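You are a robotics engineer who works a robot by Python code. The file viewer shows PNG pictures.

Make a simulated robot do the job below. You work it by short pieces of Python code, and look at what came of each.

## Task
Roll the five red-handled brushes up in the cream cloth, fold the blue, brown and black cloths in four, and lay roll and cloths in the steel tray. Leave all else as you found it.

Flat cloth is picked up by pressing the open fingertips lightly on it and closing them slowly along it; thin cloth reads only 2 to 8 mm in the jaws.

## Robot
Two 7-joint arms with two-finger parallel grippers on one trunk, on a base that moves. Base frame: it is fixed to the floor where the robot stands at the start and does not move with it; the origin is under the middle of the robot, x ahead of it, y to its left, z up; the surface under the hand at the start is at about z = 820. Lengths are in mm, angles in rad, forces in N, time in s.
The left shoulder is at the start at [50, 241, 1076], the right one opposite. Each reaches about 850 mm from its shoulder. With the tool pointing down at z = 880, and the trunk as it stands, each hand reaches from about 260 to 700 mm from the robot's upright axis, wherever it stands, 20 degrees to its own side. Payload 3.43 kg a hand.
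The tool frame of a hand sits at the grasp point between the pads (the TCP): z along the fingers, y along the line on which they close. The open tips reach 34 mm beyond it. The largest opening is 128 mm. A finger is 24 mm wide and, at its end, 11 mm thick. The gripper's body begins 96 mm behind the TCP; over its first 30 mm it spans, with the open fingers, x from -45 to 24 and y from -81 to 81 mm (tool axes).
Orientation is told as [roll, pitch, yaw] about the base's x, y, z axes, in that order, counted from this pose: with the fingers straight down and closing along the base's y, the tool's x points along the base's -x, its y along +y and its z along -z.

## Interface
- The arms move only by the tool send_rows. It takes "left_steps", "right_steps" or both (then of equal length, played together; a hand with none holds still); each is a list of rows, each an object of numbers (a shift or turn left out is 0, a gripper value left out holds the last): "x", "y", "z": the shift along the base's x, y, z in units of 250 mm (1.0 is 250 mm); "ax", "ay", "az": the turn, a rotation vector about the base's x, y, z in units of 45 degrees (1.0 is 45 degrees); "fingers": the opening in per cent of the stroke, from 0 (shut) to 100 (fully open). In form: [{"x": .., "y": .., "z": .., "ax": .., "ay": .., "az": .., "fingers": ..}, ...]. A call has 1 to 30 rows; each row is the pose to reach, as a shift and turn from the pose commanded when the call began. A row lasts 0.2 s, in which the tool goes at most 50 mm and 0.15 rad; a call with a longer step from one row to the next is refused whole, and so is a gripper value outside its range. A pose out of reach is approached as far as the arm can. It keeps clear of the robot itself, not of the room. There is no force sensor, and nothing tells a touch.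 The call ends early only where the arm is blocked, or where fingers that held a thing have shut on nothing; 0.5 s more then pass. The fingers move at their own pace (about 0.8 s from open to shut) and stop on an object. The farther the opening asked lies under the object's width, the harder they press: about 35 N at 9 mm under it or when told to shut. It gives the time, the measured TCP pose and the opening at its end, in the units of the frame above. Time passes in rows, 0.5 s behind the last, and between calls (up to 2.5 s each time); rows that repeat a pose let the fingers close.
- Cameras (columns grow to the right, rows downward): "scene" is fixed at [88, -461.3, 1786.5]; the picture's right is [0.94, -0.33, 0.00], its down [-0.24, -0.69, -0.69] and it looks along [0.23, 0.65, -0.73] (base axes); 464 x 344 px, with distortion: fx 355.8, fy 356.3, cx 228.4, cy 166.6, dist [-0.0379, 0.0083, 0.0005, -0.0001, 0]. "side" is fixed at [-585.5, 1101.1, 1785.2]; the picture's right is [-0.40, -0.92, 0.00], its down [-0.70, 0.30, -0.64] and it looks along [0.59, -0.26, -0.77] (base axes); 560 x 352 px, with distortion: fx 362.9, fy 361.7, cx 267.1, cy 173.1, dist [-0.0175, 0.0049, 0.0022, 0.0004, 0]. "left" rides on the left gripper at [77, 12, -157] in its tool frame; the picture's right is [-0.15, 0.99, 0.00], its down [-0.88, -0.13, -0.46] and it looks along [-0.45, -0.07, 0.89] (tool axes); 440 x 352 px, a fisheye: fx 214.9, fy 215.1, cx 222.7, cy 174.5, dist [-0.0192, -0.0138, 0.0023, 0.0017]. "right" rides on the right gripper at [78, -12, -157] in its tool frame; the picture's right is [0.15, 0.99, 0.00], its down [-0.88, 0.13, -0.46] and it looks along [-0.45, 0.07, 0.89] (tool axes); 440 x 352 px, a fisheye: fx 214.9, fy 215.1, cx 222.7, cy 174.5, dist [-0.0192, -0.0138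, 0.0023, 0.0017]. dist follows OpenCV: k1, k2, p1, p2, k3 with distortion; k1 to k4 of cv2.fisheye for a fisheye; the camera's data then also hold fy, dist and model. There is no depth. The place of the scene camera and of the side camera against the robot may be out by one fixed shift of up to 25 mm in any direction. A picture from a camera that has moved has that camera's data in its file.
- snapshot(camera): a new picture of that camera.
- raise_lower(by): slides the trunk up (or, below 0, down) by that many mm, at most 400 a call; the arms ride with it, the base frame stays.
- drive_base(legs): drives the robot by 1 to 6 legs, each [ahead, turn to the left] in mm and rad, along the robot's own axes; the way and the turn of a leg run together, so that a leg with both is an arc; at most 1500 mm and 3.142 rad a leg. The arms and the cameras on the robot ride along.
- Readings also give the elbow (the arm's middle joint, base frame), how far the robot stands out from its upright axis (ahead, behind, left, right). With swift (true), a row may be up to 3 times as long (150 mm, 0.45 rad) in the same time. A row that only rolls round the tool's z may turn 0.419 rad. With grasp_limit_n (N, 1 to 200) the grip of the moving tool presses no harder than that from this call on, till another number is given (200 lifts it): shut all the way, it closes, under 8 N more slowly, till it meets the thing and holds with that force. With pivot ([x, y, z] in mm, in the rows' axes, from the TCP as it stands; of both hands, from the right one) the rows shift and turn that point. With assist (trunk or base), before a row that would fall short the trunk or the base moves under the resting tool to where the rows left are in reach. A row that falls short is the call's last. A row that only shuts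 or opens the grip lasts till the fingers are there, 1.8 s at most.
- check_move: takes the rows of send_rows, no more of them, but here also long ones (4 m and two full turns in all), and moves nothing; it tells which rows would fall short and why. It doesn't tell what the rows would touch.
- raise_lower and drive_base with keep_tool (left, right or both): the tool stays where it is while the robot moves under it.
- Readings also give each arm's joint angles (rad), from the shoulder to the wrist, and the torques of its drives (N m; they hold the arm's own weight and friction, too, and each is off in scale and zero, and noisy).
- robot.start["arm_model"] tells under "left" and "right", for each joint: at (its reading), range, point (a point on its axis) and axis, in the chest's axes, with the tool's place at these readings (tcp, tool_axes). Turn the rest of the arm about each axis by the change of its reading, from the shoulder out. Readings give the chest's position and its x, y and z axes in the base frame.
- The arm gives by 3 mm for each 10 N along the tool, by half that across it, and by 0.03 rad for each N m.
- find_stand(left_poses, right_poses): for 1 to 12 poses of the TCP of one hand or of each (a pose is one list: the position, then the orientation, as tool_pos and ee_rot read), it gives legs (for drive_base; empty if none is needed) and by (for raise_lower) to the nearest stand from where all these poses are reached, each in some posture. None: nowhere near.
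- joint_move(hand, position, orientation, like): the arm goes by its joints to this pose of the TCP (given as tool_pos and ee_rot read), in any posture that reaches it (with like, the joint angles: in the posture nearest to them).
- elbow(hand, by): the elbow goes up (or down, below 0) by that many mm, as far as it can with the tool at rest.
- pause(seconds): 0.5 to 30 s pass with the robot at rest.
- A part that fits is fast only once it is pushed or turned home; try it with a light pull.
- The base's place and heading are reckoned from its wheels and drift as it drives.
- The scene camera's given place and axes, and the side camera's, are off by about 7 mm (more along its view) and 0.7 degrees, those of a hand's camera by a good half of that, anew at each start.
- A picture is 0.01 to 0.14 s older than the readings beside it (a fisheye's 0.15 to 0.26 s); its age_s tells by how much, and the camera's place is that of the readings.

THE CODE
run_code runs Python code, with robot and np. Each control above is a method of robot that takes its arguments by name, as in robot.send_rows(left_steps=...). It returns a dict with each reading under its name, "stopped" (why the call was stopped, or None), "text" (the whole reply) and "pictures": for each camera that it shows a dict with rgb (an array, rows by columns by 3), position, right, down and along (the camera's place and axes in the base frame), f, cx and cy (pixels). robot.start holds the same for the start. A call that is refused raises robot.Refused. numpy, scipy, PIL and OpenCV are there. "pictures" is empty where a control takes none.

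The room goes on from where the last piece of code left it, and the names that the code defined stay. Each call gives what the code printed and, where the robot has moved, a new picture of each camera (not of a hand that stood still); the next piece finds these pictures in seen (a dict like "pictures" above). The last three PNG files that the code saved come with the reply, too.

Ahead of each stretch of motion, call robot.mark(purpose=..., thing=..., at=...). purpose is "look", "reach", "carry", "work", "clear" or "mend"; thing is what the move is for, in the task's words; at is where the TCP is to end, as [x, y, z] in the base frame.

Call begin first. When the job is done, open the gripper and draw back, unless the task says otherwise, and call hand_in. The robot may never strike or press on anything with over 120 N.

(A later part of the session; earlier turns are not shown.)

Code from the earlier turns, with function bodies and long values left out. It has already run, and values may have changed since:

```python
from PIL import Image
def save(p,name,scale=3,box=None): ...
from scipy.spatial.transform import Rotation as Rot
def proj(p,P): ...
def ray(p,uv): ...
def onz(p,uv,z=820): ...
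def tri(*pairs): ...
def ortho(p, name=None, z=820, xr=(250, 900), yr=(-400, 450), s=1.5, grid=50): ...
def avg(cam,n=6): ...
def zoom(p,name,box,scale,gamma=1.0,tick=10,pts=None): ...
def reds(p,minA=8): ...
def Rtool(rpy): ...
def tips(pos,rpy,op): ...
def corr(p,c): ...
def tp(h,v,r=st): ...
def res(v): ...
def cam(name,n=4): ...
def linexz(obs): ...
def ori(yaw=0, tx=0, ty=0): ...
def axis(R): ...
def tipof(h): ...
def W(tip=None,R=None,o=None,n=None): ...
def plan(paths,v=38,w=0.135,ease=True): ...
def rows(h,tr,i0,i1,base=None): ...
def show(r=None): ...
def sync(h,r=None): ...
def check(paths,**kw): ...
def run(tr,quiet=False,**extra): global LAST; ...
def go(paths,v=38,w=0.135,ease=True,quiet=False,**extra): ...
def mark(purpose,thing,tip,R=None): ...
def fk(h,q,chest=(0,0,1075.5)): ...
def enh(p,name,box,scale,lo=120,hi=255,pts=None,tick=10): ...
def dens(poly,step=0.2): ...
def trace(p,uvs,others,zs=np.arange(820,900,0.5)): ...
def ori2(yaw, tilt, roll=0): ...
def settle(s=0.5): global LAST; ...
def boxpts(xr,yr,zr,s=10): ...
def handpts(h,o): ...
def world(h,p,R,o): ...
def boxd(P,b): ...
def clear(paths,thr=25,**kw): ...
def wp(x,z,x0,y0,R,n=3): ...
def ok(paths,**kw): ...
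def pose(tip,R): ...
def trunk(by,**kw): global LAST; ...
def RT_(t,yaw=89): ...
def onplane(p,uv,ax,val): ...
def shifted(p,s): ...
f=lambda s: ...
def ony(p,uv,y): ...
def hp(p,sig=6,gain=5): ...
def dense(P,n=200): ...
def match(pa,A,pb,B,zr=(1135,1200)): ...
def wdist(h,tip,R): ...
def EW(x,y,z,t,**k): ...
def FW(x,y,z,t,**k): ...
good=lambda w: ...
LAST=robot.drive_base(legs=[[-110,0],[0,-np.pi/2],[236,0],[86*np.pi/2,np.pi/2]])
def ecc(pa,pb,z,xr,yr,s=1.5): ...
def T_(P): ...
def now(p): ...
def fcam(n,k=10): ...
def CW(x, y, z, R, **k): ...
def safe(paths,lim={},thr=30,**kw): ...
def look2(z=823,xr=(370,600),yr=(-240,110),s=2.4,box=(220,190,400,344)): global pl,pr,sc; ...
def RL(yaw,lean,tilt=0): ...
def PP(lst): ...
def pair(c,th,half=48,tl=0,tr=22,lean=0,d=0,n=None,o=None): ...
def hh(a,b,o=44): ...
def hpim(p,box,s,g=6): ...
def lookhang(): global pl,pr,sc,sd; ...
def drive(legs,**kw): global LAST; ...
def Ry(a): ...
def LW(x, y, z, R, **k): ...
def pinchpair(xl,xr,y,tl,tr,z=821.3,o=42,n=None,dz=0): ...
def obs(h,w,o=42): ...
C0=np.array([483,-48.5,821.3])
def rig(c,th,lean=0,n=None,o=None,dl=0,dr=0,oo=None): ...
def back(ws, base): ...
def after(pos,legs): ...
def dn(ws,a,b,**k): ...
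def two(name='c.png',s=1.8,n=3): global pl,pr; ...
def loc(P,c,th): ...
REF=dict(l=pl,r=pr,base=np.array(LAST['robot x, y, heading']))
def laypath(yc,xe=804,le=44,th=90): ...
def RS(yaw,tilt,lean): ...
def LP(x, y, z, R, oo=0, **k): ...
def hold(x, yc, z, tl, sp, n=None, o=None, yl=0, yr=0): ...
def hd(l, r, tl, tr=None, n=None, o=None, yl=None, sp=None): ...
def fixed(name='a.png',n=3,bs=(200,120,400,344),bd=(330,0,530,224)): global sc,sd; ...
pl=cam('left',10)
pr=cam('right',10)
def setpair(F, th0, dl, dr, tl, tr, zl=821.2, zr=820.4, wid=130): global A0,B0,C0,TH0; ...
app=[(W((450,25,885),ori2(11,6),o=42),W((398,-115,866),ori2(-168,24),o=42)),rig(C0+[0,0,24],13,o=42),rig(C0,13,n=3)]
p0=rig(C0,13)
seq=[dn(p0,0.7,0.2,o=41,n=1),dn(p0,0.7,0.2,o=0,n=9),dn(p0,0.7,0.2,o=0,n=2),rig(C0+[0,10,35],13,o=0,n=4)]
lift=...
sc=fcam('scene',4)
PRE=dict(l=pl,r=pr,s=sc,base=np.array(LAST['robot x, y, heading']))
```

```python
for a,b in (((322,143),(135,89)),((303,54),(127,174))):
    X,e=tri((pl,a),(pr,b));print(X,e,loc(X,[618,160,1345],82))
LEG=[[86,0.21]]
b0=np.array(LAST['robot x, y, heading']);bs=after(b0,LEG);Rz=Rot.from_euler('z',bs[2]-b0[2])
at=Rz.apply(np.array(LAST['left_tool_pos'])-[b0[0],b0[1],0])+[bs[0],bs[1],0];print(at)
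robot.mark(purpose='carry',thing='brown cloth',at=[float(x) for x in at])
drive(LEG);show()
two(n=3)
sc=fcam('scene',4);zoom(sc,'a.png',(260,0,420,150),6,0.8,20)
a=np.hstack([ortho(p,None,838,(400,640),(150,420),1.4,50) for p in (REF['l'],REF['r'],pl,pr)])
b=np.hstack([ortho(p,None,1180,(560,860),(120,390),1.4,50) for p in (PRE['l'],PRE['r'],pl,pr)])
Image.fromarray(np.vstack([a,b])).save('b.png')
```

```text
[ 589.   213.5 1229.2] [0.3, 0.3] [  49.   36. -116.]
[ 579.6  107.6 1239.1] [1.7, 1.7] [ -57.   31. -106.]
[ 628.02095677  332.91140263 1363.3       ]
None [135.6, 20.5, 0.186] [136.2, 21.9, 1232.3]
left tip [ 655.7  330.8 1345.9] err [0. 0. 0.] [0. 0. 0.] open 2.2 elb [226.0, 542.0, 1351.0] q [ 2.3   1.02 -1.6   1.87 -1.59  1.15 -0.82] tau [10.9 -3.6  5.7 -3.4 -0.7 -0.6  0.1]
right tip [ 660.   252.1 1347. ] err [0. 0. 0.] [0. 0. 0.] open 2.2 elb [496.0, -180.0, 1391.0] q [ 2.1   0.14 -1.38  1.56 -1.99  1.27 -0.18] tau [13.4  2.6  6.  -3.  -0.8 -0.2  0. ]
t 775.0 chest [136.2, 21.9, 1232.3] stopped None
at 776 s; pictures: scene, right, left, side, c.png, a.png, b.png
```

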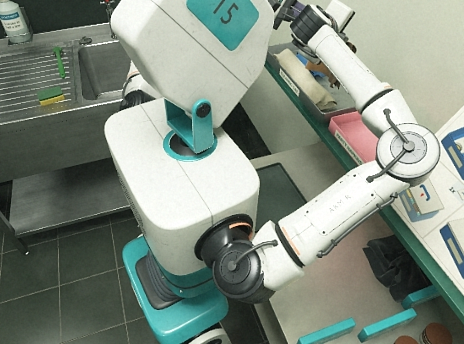

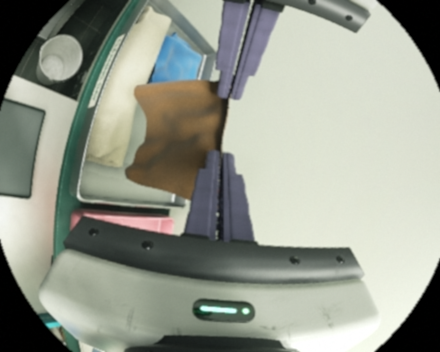

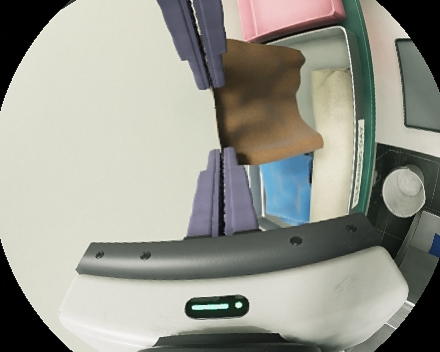

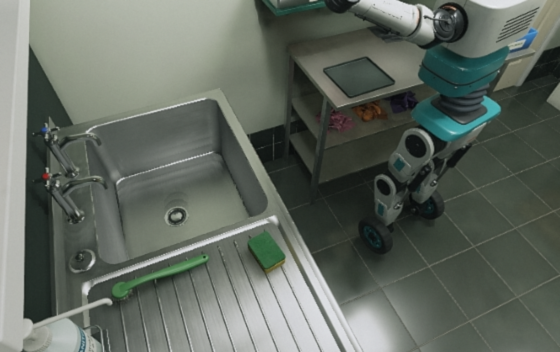

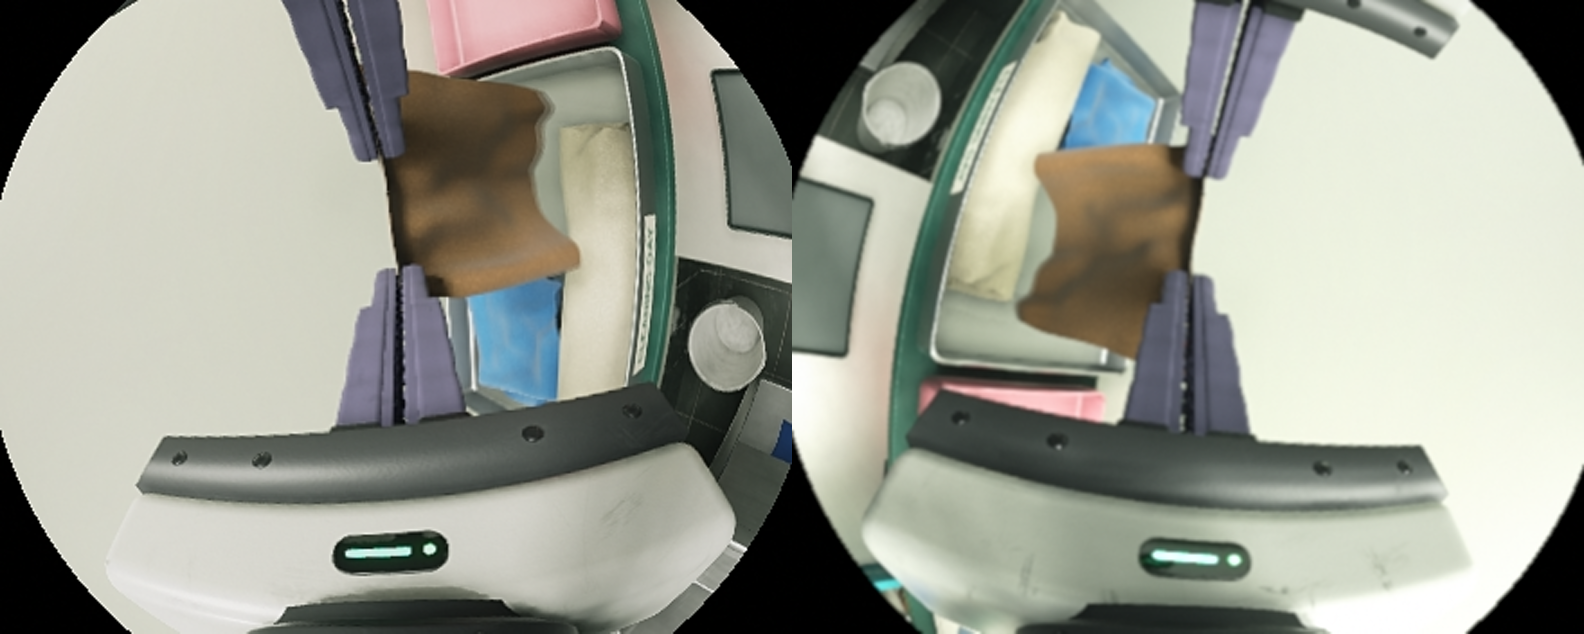

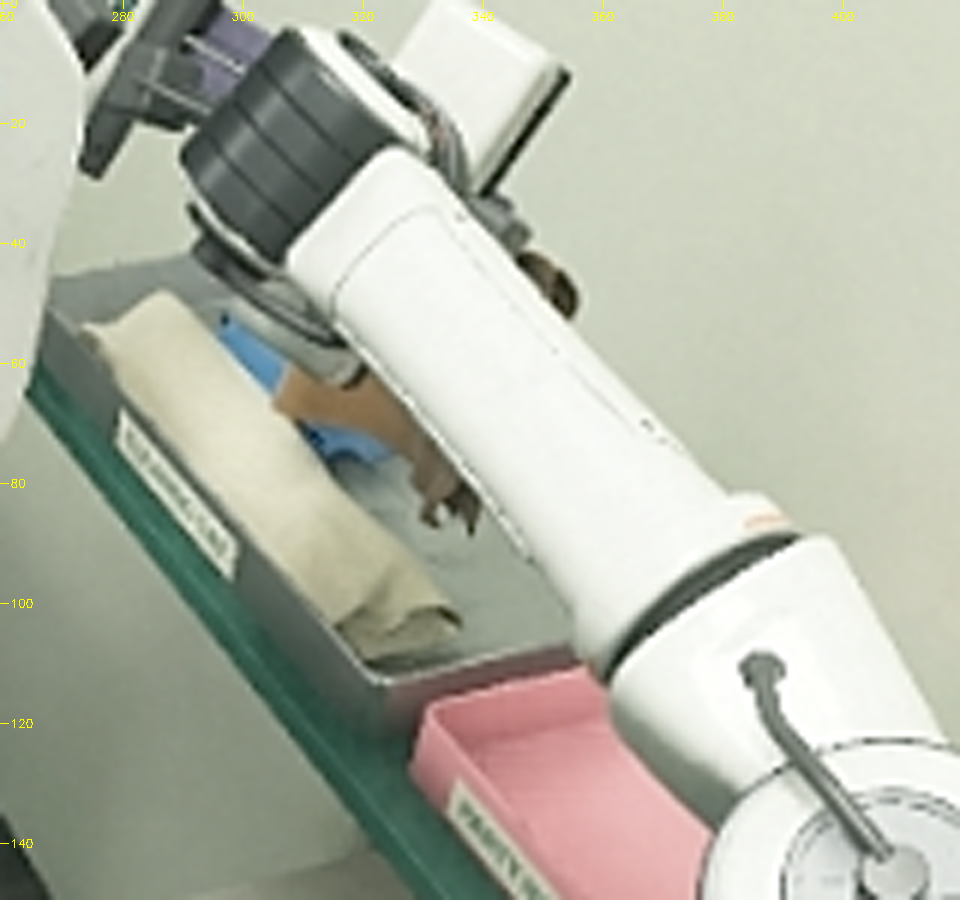

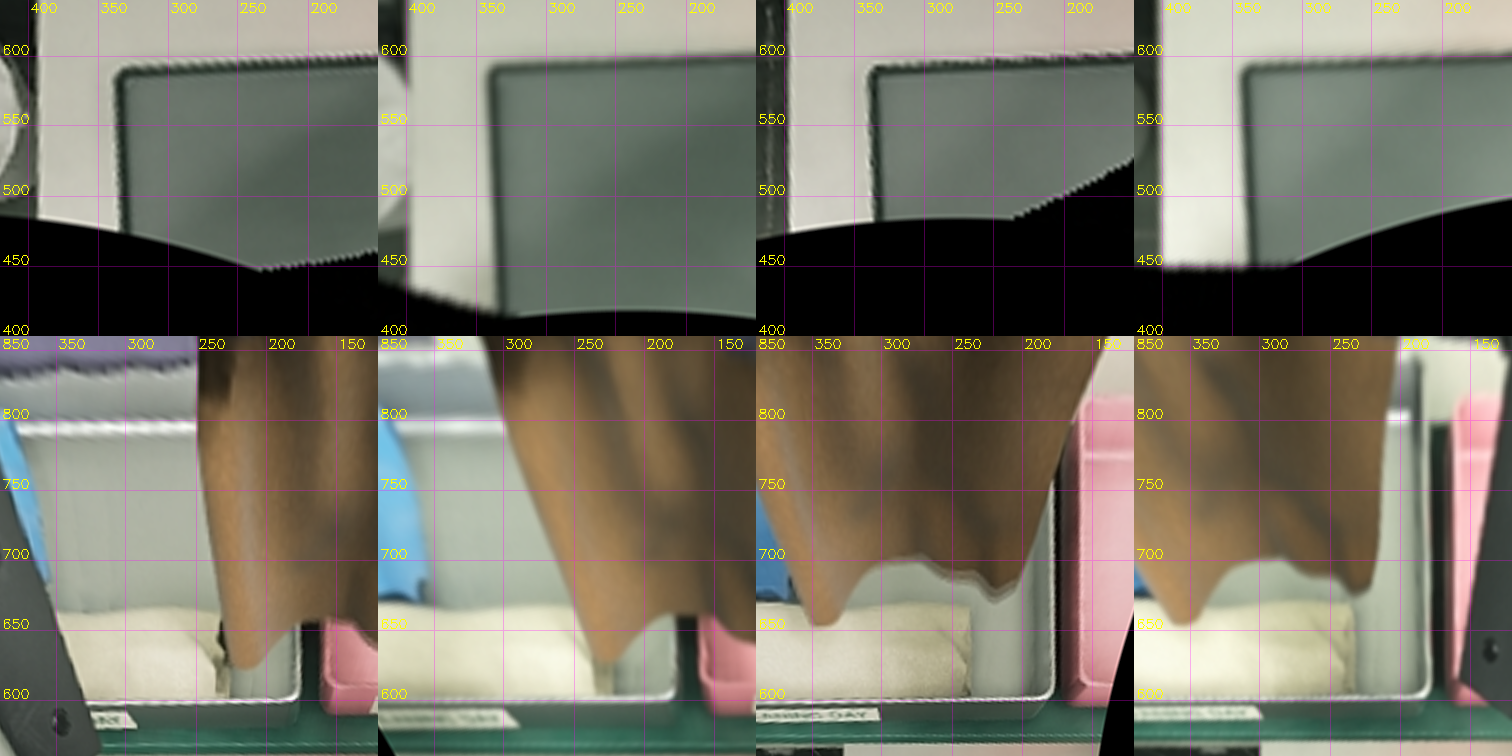

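```python
yc=299
l3=[rig((686,296,1298),104,57,n=3),rig((699,yc,1264),104,55,n=3),rig((732,yc,1245),98,48,n=3),rig((767,yc,1214),92,39,n=3),rig((790,yc,1184),90,33,n=3),rig((800,yc,1163),90,31,n=4)]
safe(PP(l3),lim={'tb':6,'roll':6,'wall':8,'floor':6,'shelf':6},thr=25)
mark('carry','brown cloth',l3[-1][0]['tip'],l3[-1][0]['R'])
go(PP(l3))
two(n=4)
sc=fcam('scene',4)
zoom(sc,'a.png',(260,20,420,140),6,0.8,20)
Image.fromarray(np.hstack([ortho(p,None,1150,(640,860),(170,420),2.6,25) for p in (pl,pr)])).save('b.png')
```

```text
clearance {'hands': (23.3, 0), 'left-shelf': (12.2, 18), 'left-floor': (12.2, 18), 'right-shelf': (11.6, 18), 'right-pink': (16.4, 18), 'right-wall': (23.3, 18), 'right-tr': (23.6, 18), 'right-floor': (11.6, 18)} of 19
19 rows: every row is in reach
left tip [ 798.9  345.7 1167.3] err [-0.1 -0.2  2.3] [-0.2 -0.2  0.1] open 2.2 elb [375.0, 452.0, 1321.0] q [ 1.9   0.52 -1.66  0.96 -1.32  1.23 -1.37] tau [18.4 -0.5  5.1 -1.5 -0.2 -0.6  0.1]
right tip [ 797.9  266.8 1169.5] err [0.4 0.2 2.4] [ 0.  -0.1  0.1] open 2.2 elb [517.0, -106.0, 1297.0] q [ 1.77 -0.08 -1.39  0.78 -1.73  1.13 -0.63] tau [17.4  2.2  4.7 -0.2 -0.1 -0.4  0. ]
t 780.4 chest [136.5, 21.8, 1231.9] stopped None
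at 780 s; pictures: scene, right, left, side, c.png, a.png, b.png
```

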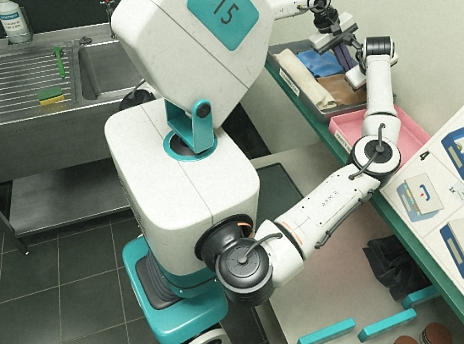

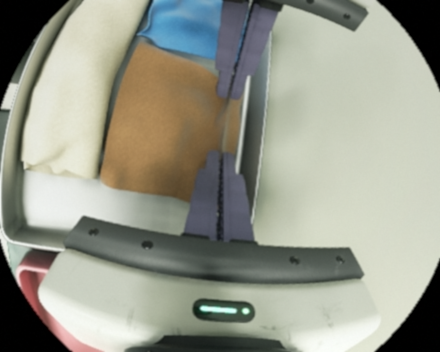

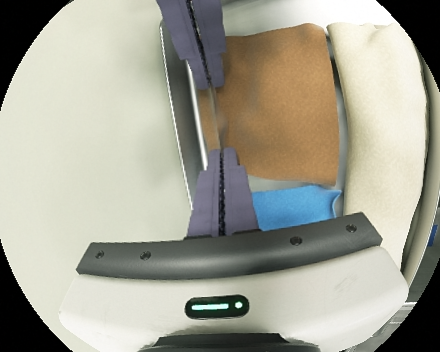

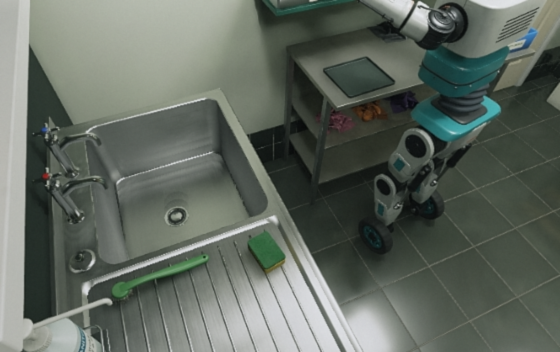

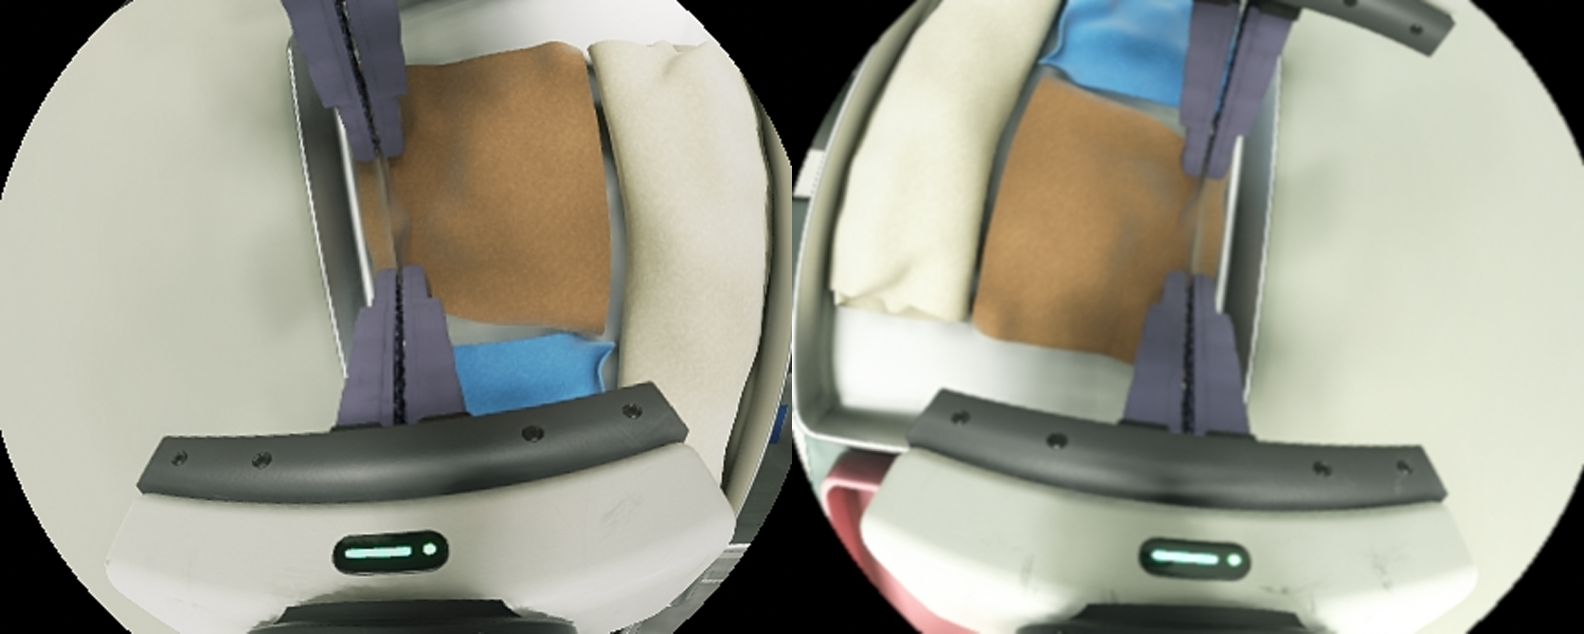

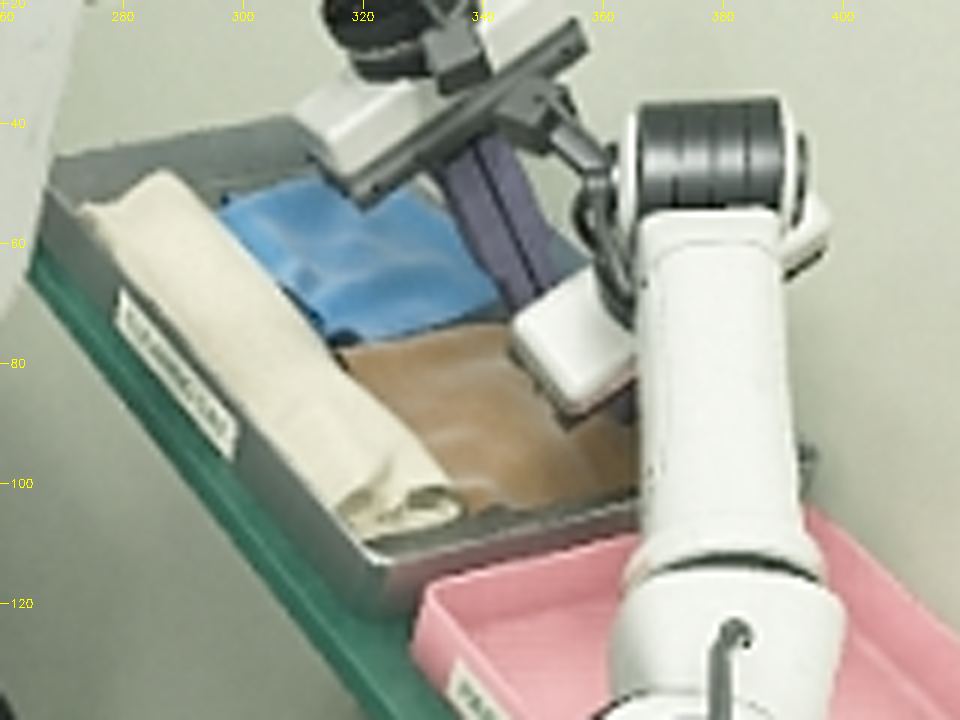

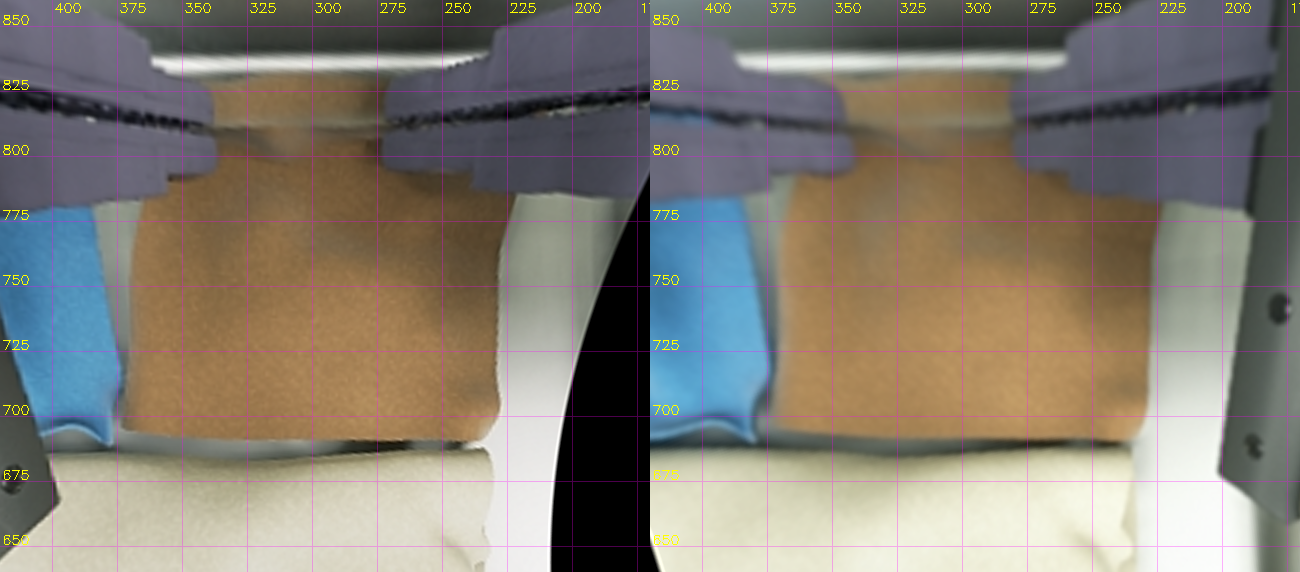

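```python
for le,d in ((32,6.5),(34,6.5),(33,9),(35,9)):
    e=[rig((812,yc+2,1172),90,le,dl=d,dr=-d,n=3),rig((822,yc+2,1170),90,le,dl=d,dr=-d,n=2),rig((822,yc+2,1157),90,le,dl=d,dr=-d,n=3),rig((807,yc+2,1156),90,le,dl=d,dr=-d,n=3)]
    print(le,d);clear(PP(e),thr=20);check(PP(e))
pl=cam('left',8);pr=cam('right',8)
a=hpim(pl,(180,10,360,200),4,8);b=hpim(pr,(85,30,265,220),4,10)
Image.fromarray(np.vstack([a,b])).save('a.png')
```

```text
32 6.5
clearance {'hands': (22.1, 10), 'left-shelf': (4.0, 10), 'left-wall': (11.5, 7), 'left-tb': (5.9, 4), 'left-floor': (4.0, 10), 'right-shelf': (5.5, 10), 'right-pink': (19.4, 10), 'right-wall': (9.3, 7), 'right-tb': (6.8, 4), 'right-floor': (5.5, 10)} of 11
11 rows: right hand would fall short: row 5, 6, 7, 8 (row 5: the arm would meet the robot's body; short by 6.0 mm and 0.0 rad; another posture of the arm reaches the last pose; with assist the robot looks for a place from which the rows are in reach)
34 6.5
clearance {'hands': (22.1, 10), 'left-shelf': (3.7, 10), 'left-wall': (13.1, 7), 'left-tb': (6.1, 7), 'left-floor': (3.7, 10), 'left-roll': (18.4, 10), 'right-shelf': (5.1, 10), 'right-pink': (15.7, 10), 'right-wall': (14.0, 4), 'right-tb': (7.1, 7), 'right-tr': (17.0, 10), 'right-floor': (5.1, 10)} of 11
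11 rows: every row is in reach
33 9
clearance {'hands': (21.6, 10), 'left-shelf': (3.4, 10), 'left-wall': (11.9, 7), 'left-tb': (5.7, 4), 'left-floor': (3.4, 10), 'left-roll': (17.6, 10), 'right-shelf': (5.7, 10), 'right-wall': (13.7, 4), 'right-tb': (7.2, 4), 'right-floor': (5.7, 10)} of 11
11 rows: right hand would fall short: row 4, 5, 6, 7, 8, 9 (row 4: the arm would meet the robot's body; short by 6.0 mm and 0.017 rad; another posture of the arm reaches the last pose; with assist the robot looks for a place from which the rows are in reach)
35 9
clearance {'hands': (21.6, 10), 'left-shelf': (3.1, 10), 'left-wall': (12.9, 7), 'left-tb': (5.9, 7), 'left-floor': (3.1, 10), 'left-roll': (13.1, 10), 'right-shelf': (5.4, 10), 'right-pink': (19.5, 10), 'right-wall': (14.5, 7), 'right-tb': (7.5, 7), 'right-tr': (17.8, 10), 'right-floor': (5.4, 10)} of 11
11 rows: right hand would fall short: row 5, 6 (row 5: the arm would meet the robot's body; short by 4.0 mm and 0.0 rad; another posture of the arm reaches the last pose; with assist the robot looks for a place from which the rows are in reach)
at 780 s; pictures: scene, side, a.png
```

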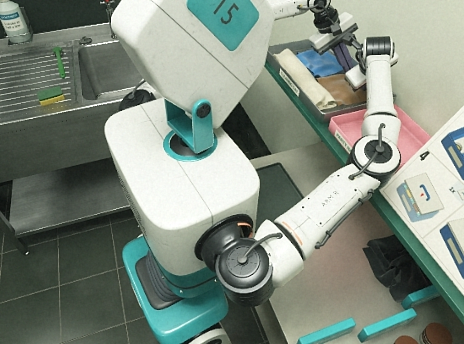

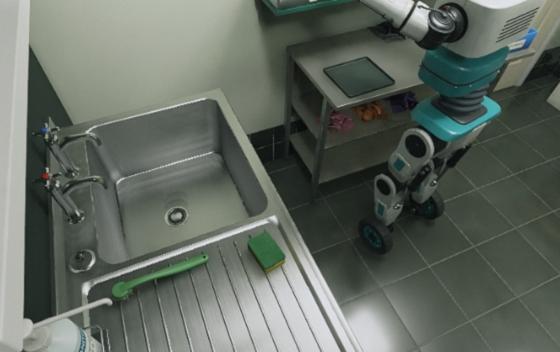

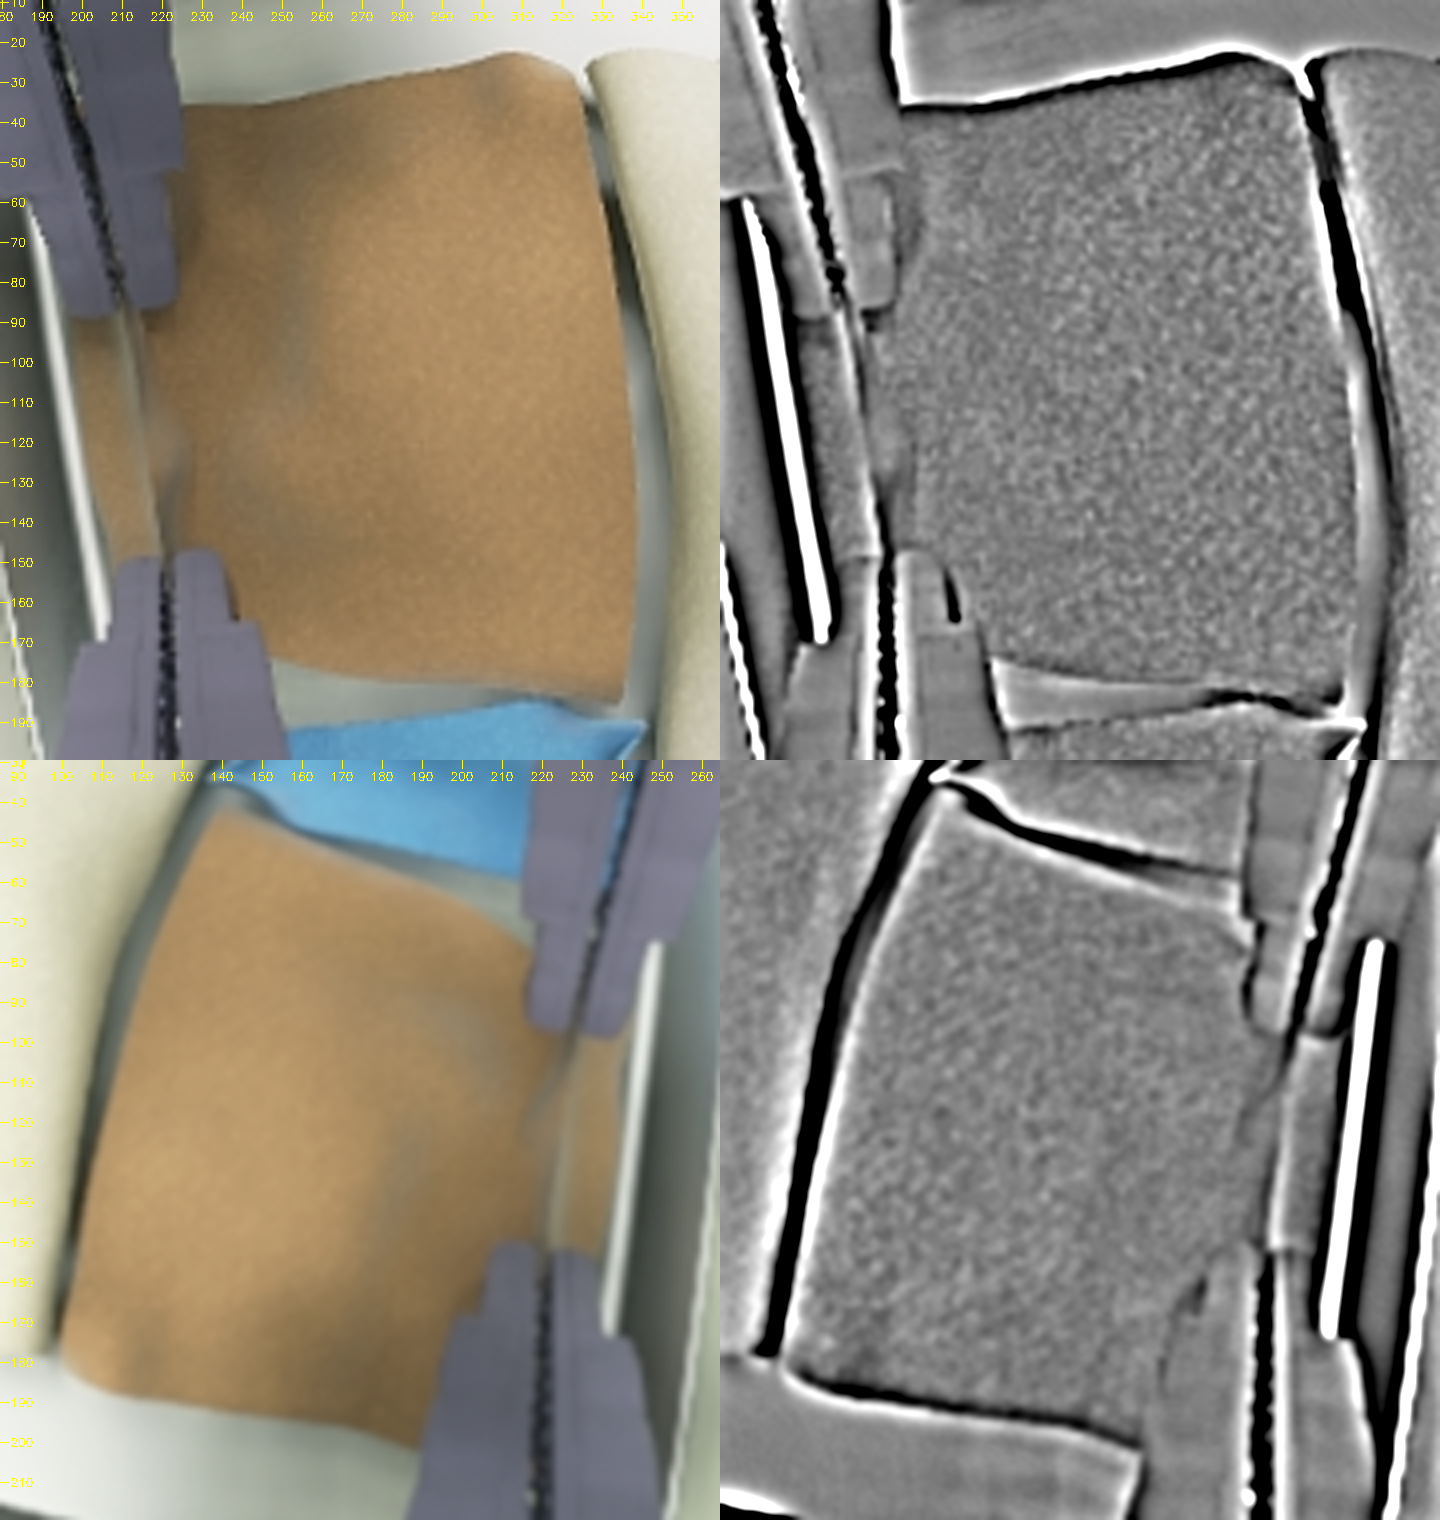

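```python
le,d=34,6.5;yc=301
e=[rig((812,yc,1176),90,le,dl=d,dr=-d,n=3),rig((822,yc,1173),90,le,dl=d,dr=-d,n=2),rig((822,yc,1158),90,le,dl=d,dr=-d,n=4)]
safe(PP(e),lim={'tb':4,'roll':6,'wall':8,'floor':3,'shelf':3},thr=20)
mark('work','brown cloth',e[-1][0]['tip'],e[-1][0]['R'])
go(PP(e))
two(n=4)
sc=fcam('scene',4)
zoom(sc,'a.png',(260,20,420,140),6,0.8,20)
Image.fromarray(np.hstack([ortho(p,None,1150,(640,860),(170,420),2.6,25) for p in (pl,pr)])).save('b.png')
```

```text
clearance {'hands': (22.1, 8), 'left-shelf': (5.7, 8), 'left-wall': (13.1, 8), 'left-tb': (6.1, 8), 'left-floor': (5.7, 8), 'right-shelf': (7.1, 8), 'right-pink': (17.3, 8), 'right-wall': (14.0, 4), 'right-tb': (7.1, 8), 'right-tr': (19.0, 8), 'right-floor': (7.1, 8)} of 9
9 rows: every row is in reach
left tip [ 820.5  347.8 1163.5] err [-0.3 -0.1  3.6] [-0.2 -0.1 -0. ] open 2.2 elb [385.0, 446.0, 1303.0] q [ 1.83  0.5  -1.58  0.8  -1.24  1.2  -1.56] tau [17.2 -0.2  4.1 -1.1 -0.3 -0.6  0.1]
right tip [ 819.3  269.3 1165.2] err [-0.1  0.7  3.1] [ 0.2 -0.1 -0.1] open 2.2 elb [495.0, -60.0, 1302.0] q [ 1.8  -0.24 -1.44  0.51 -1.76  1.14 -0.7 ] tau [17.3  3.2  3.  -1.1 -0.4 -0.2  0. ]
t 782.7 chest [136.0, 21.9, 1232.0] stopped None
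at 783 s; pictures: scene, right, left, side, c.png, a.png, b.png
```

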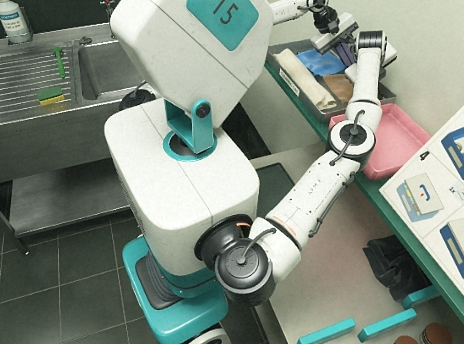

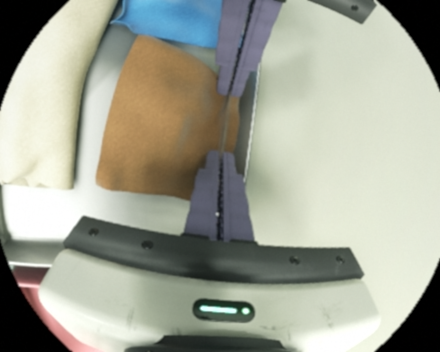

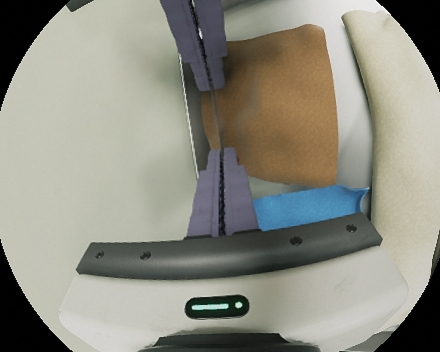

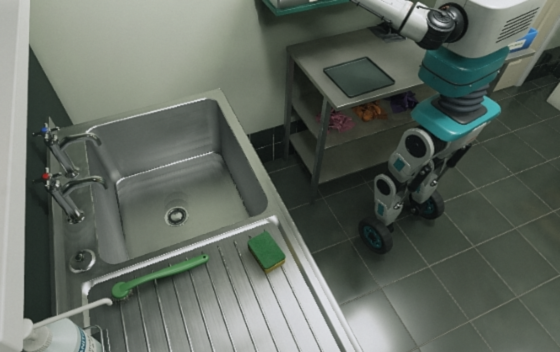

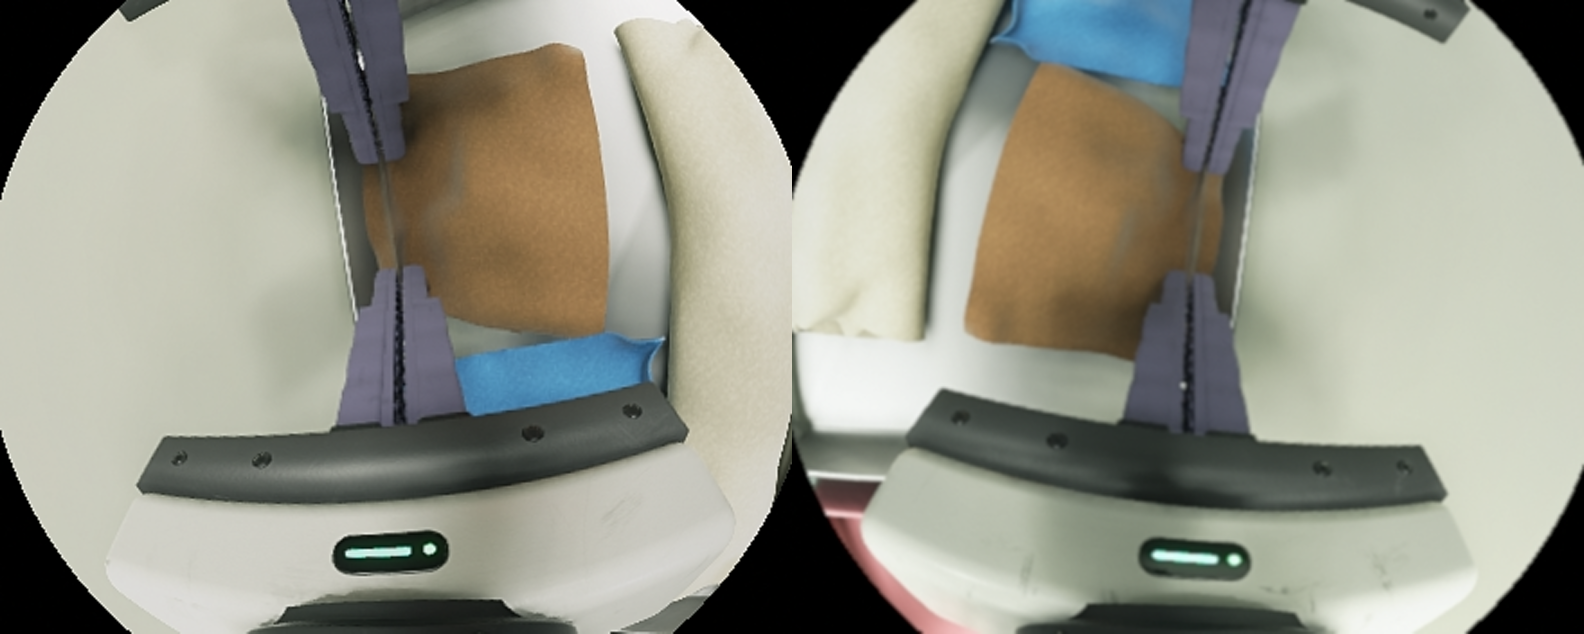

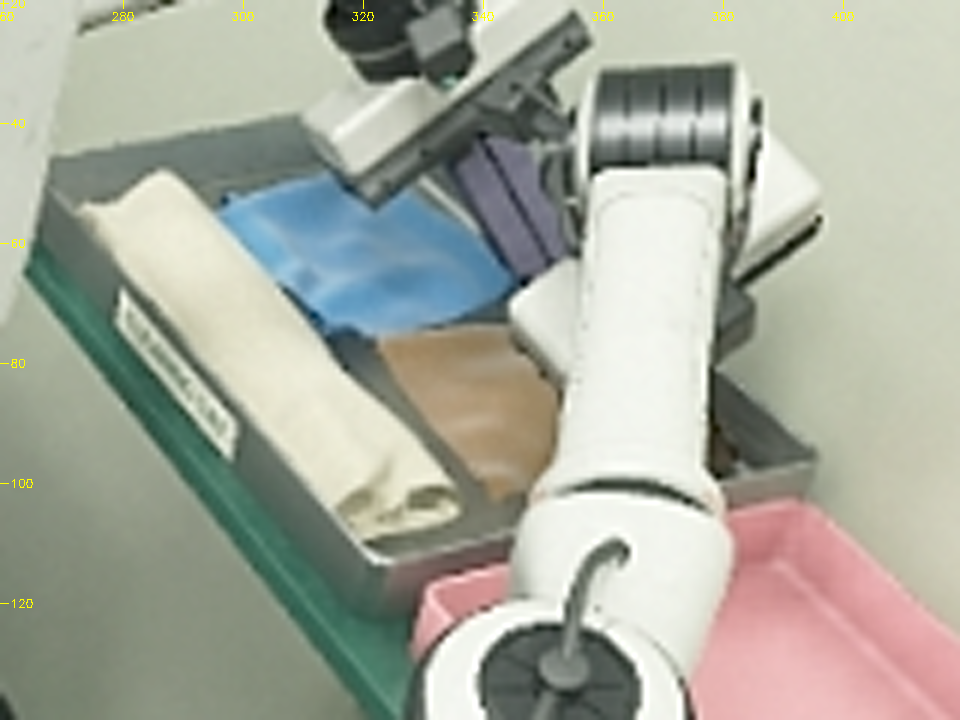

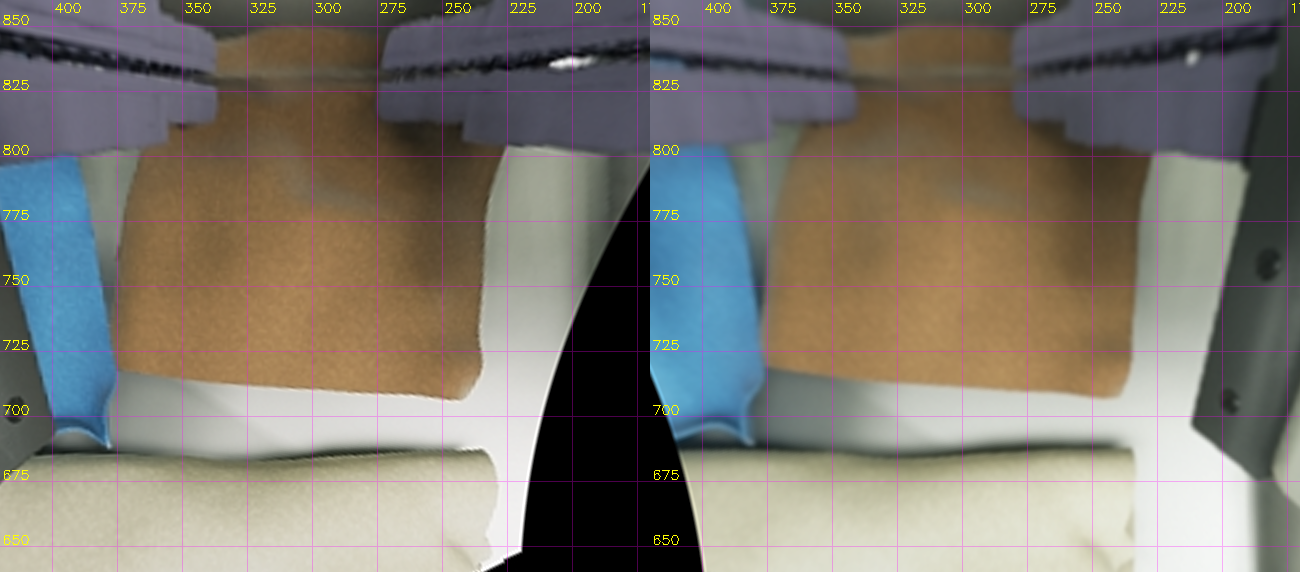

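```python
yc=299
e=[rig((805,300,1212),90,38,dl=4,dr=-4,n=3),rig((765,yc,1262),92,47,dl=2,dr=-2,n=3),rig((705,yc,1270),96,53,n=3),rig((682,yc,1266),97,54,n=3)]
safe(PP(e),lim={'tb':4,'roll':6,'wall':8,'floor':3,'shelf':3},thr=20)
mark('mend','brown cloth',e[-1][0]['tip'],e[-1][0]['R'])
go(PP(e))
two(n=4)
sc=fcam('scene',4)
zoom(sc,'a.png',(260,20,420,140),6,0.8,20)
```

```text
clearance {'hands': (22.3, 0), 'left-shelf': (19.8, 0), 'left-wall': (17.2, 0), 'left-tb': (10.2, 0), 'left-floor': (19.8, 0), 'right-wall': (18.0, 0), 'right-tb': (11.0, 0)} of 12
12 rows: every row is in reach
left tip [ 674.4  345.7 1269.7] err [-0.   0.3  2.5] [-0.   0.2 -0.1] open 2.2 elb [232.0, 548.0, 1331.0] q [ 2.19  1.04 -1.68  1.92 -1.69  1.08 -0.75] tau [11.3 -3.6  6.4 -3.3 -0.6 -0.4  0. ]
right tip [ 682.4  267.  1271.7] err [0.3 0.6 2.8] [ 0.1 -0.   0.1] open 2.2 elb [514.0, -180.0, 1356.0] q [ 1.97  0.15 -1.46  1.57 -2.03  1.14 -0.17] tau [14.4  2.3  6.5 -3.  -0.6 -0.  -0. ]
t 785.6 chest [136.4, 22.1, 1232.3] stopped None
at 786 s; pictures: scene, right, left, side, c.png, a.png
```

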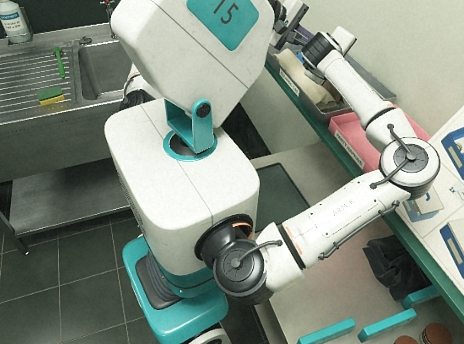

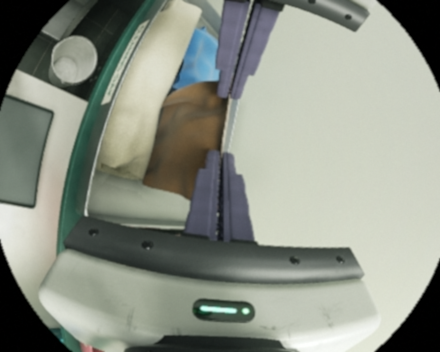

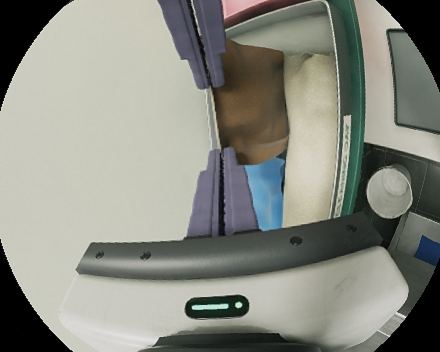

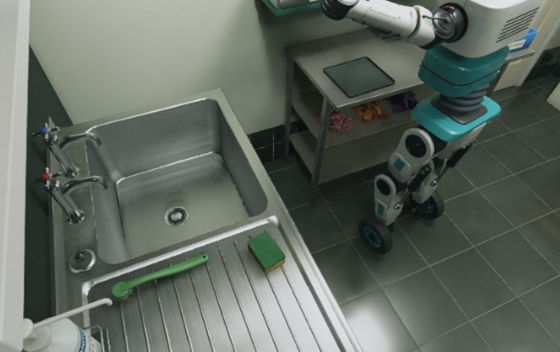

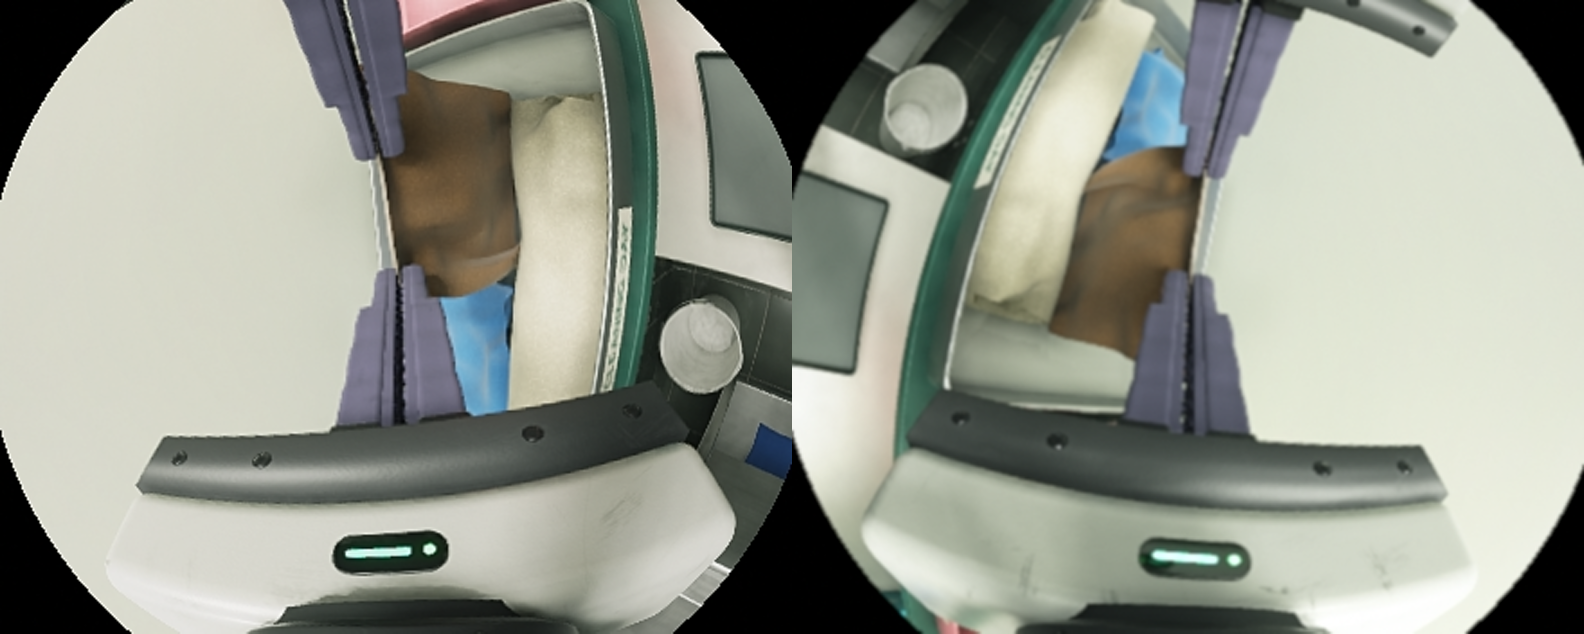

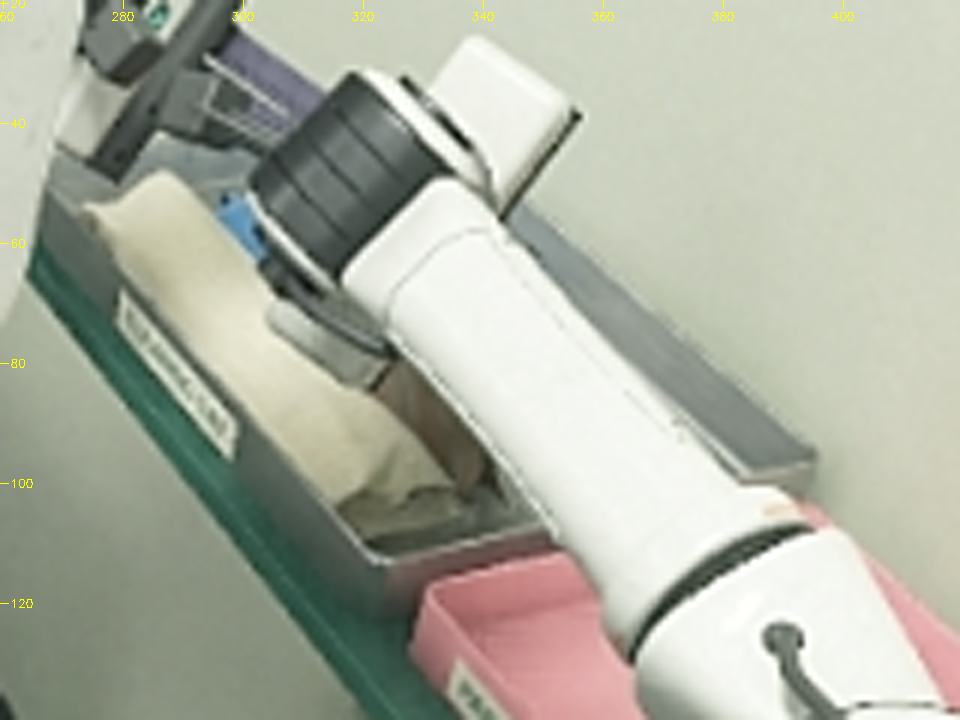

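```python
for yy in (228,240):
    d_=ray(sc,(343,102));print((sc['position']+d_*(yy-sc['position'][1])/d_[1]).round())
d=5
l3=[rig((685,yc,1248),97,53,n=2),rig((694,yc,1234),96,51,n=2),rig((724,yc,1228),94,46,dl=2,dr=-2,n=3),rig((763,yc,1209),91,39,dl=4,dr=-4,n=3),rig((792,yc,1181),90,34,dl=d,dr=-d,n=3),rig((804,yc,1160),90,33,dl=d,dr=-d,n=4)]
safe(PP(l3),lim={'tb':6,'roll':6,'wall':8,'floor':4,'shelf':4},thr=25)
mark('carry','brown cloth',l3[-1][0]['tip'],l3[-1][0]['R'])
go(PP(l3))
two(n=4)
sc=fcam('scene',4)
zoom(sc,'a.png',(260,20,420,140),6,0.8,20)
Image.fromarray(np.hstack([ortho(p,None,1150,(640,860),(170,420),2.6,25) for p in (pl,pr)])).save('b.png')
```

```text
[ 702.  228. 1157.]
[ 713.  240. 1146.]
clearance {'hands': (22.5, 12), 'left-shelf': (8.1, 16), 'left-tb': (24.2, 16), 'left-floor': (8.1, 16), 'right-shelf': (9.0, 16), 'right-pink': (17.1, 16), 'right-tb': (24.8, 16), 'right-tr': (21.3, 16), 'right-floor': (9.0, 16)} of 17
17 rows: every row is in reach
left tip [ 803.6  346.2 1164.8] err [0.7 0.2 3. ] [ 0.  -0.2 -0.1] open 2.2 elb [372.0, 460.0, 1312.0] q [ 1.87  0.55 -1.64  0.93 -1.24  1.18 -1.47] tau [17.6 -0.6  5.1 -1.7 -0.1 -0.5  0.1]
right tip [ 801.1  267.6 1166.5] err [-0.3  1.   2.5] [-0.1 -0.   0.1] open 2.2 elb [507.0, -85.0, 1304.0] q [ 1.8  -0.15 -1.45  0.7  -1.75  1.16 -0.61] tau [17.2  3.   3.8 -0.7 -0.4 -0.3  0.1]
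t 789.6 chest [136.3, 22.0, 1232.1] stopped None
at 790 s; pictures: scene, right, left, side, c.png, a.png, b.png
```

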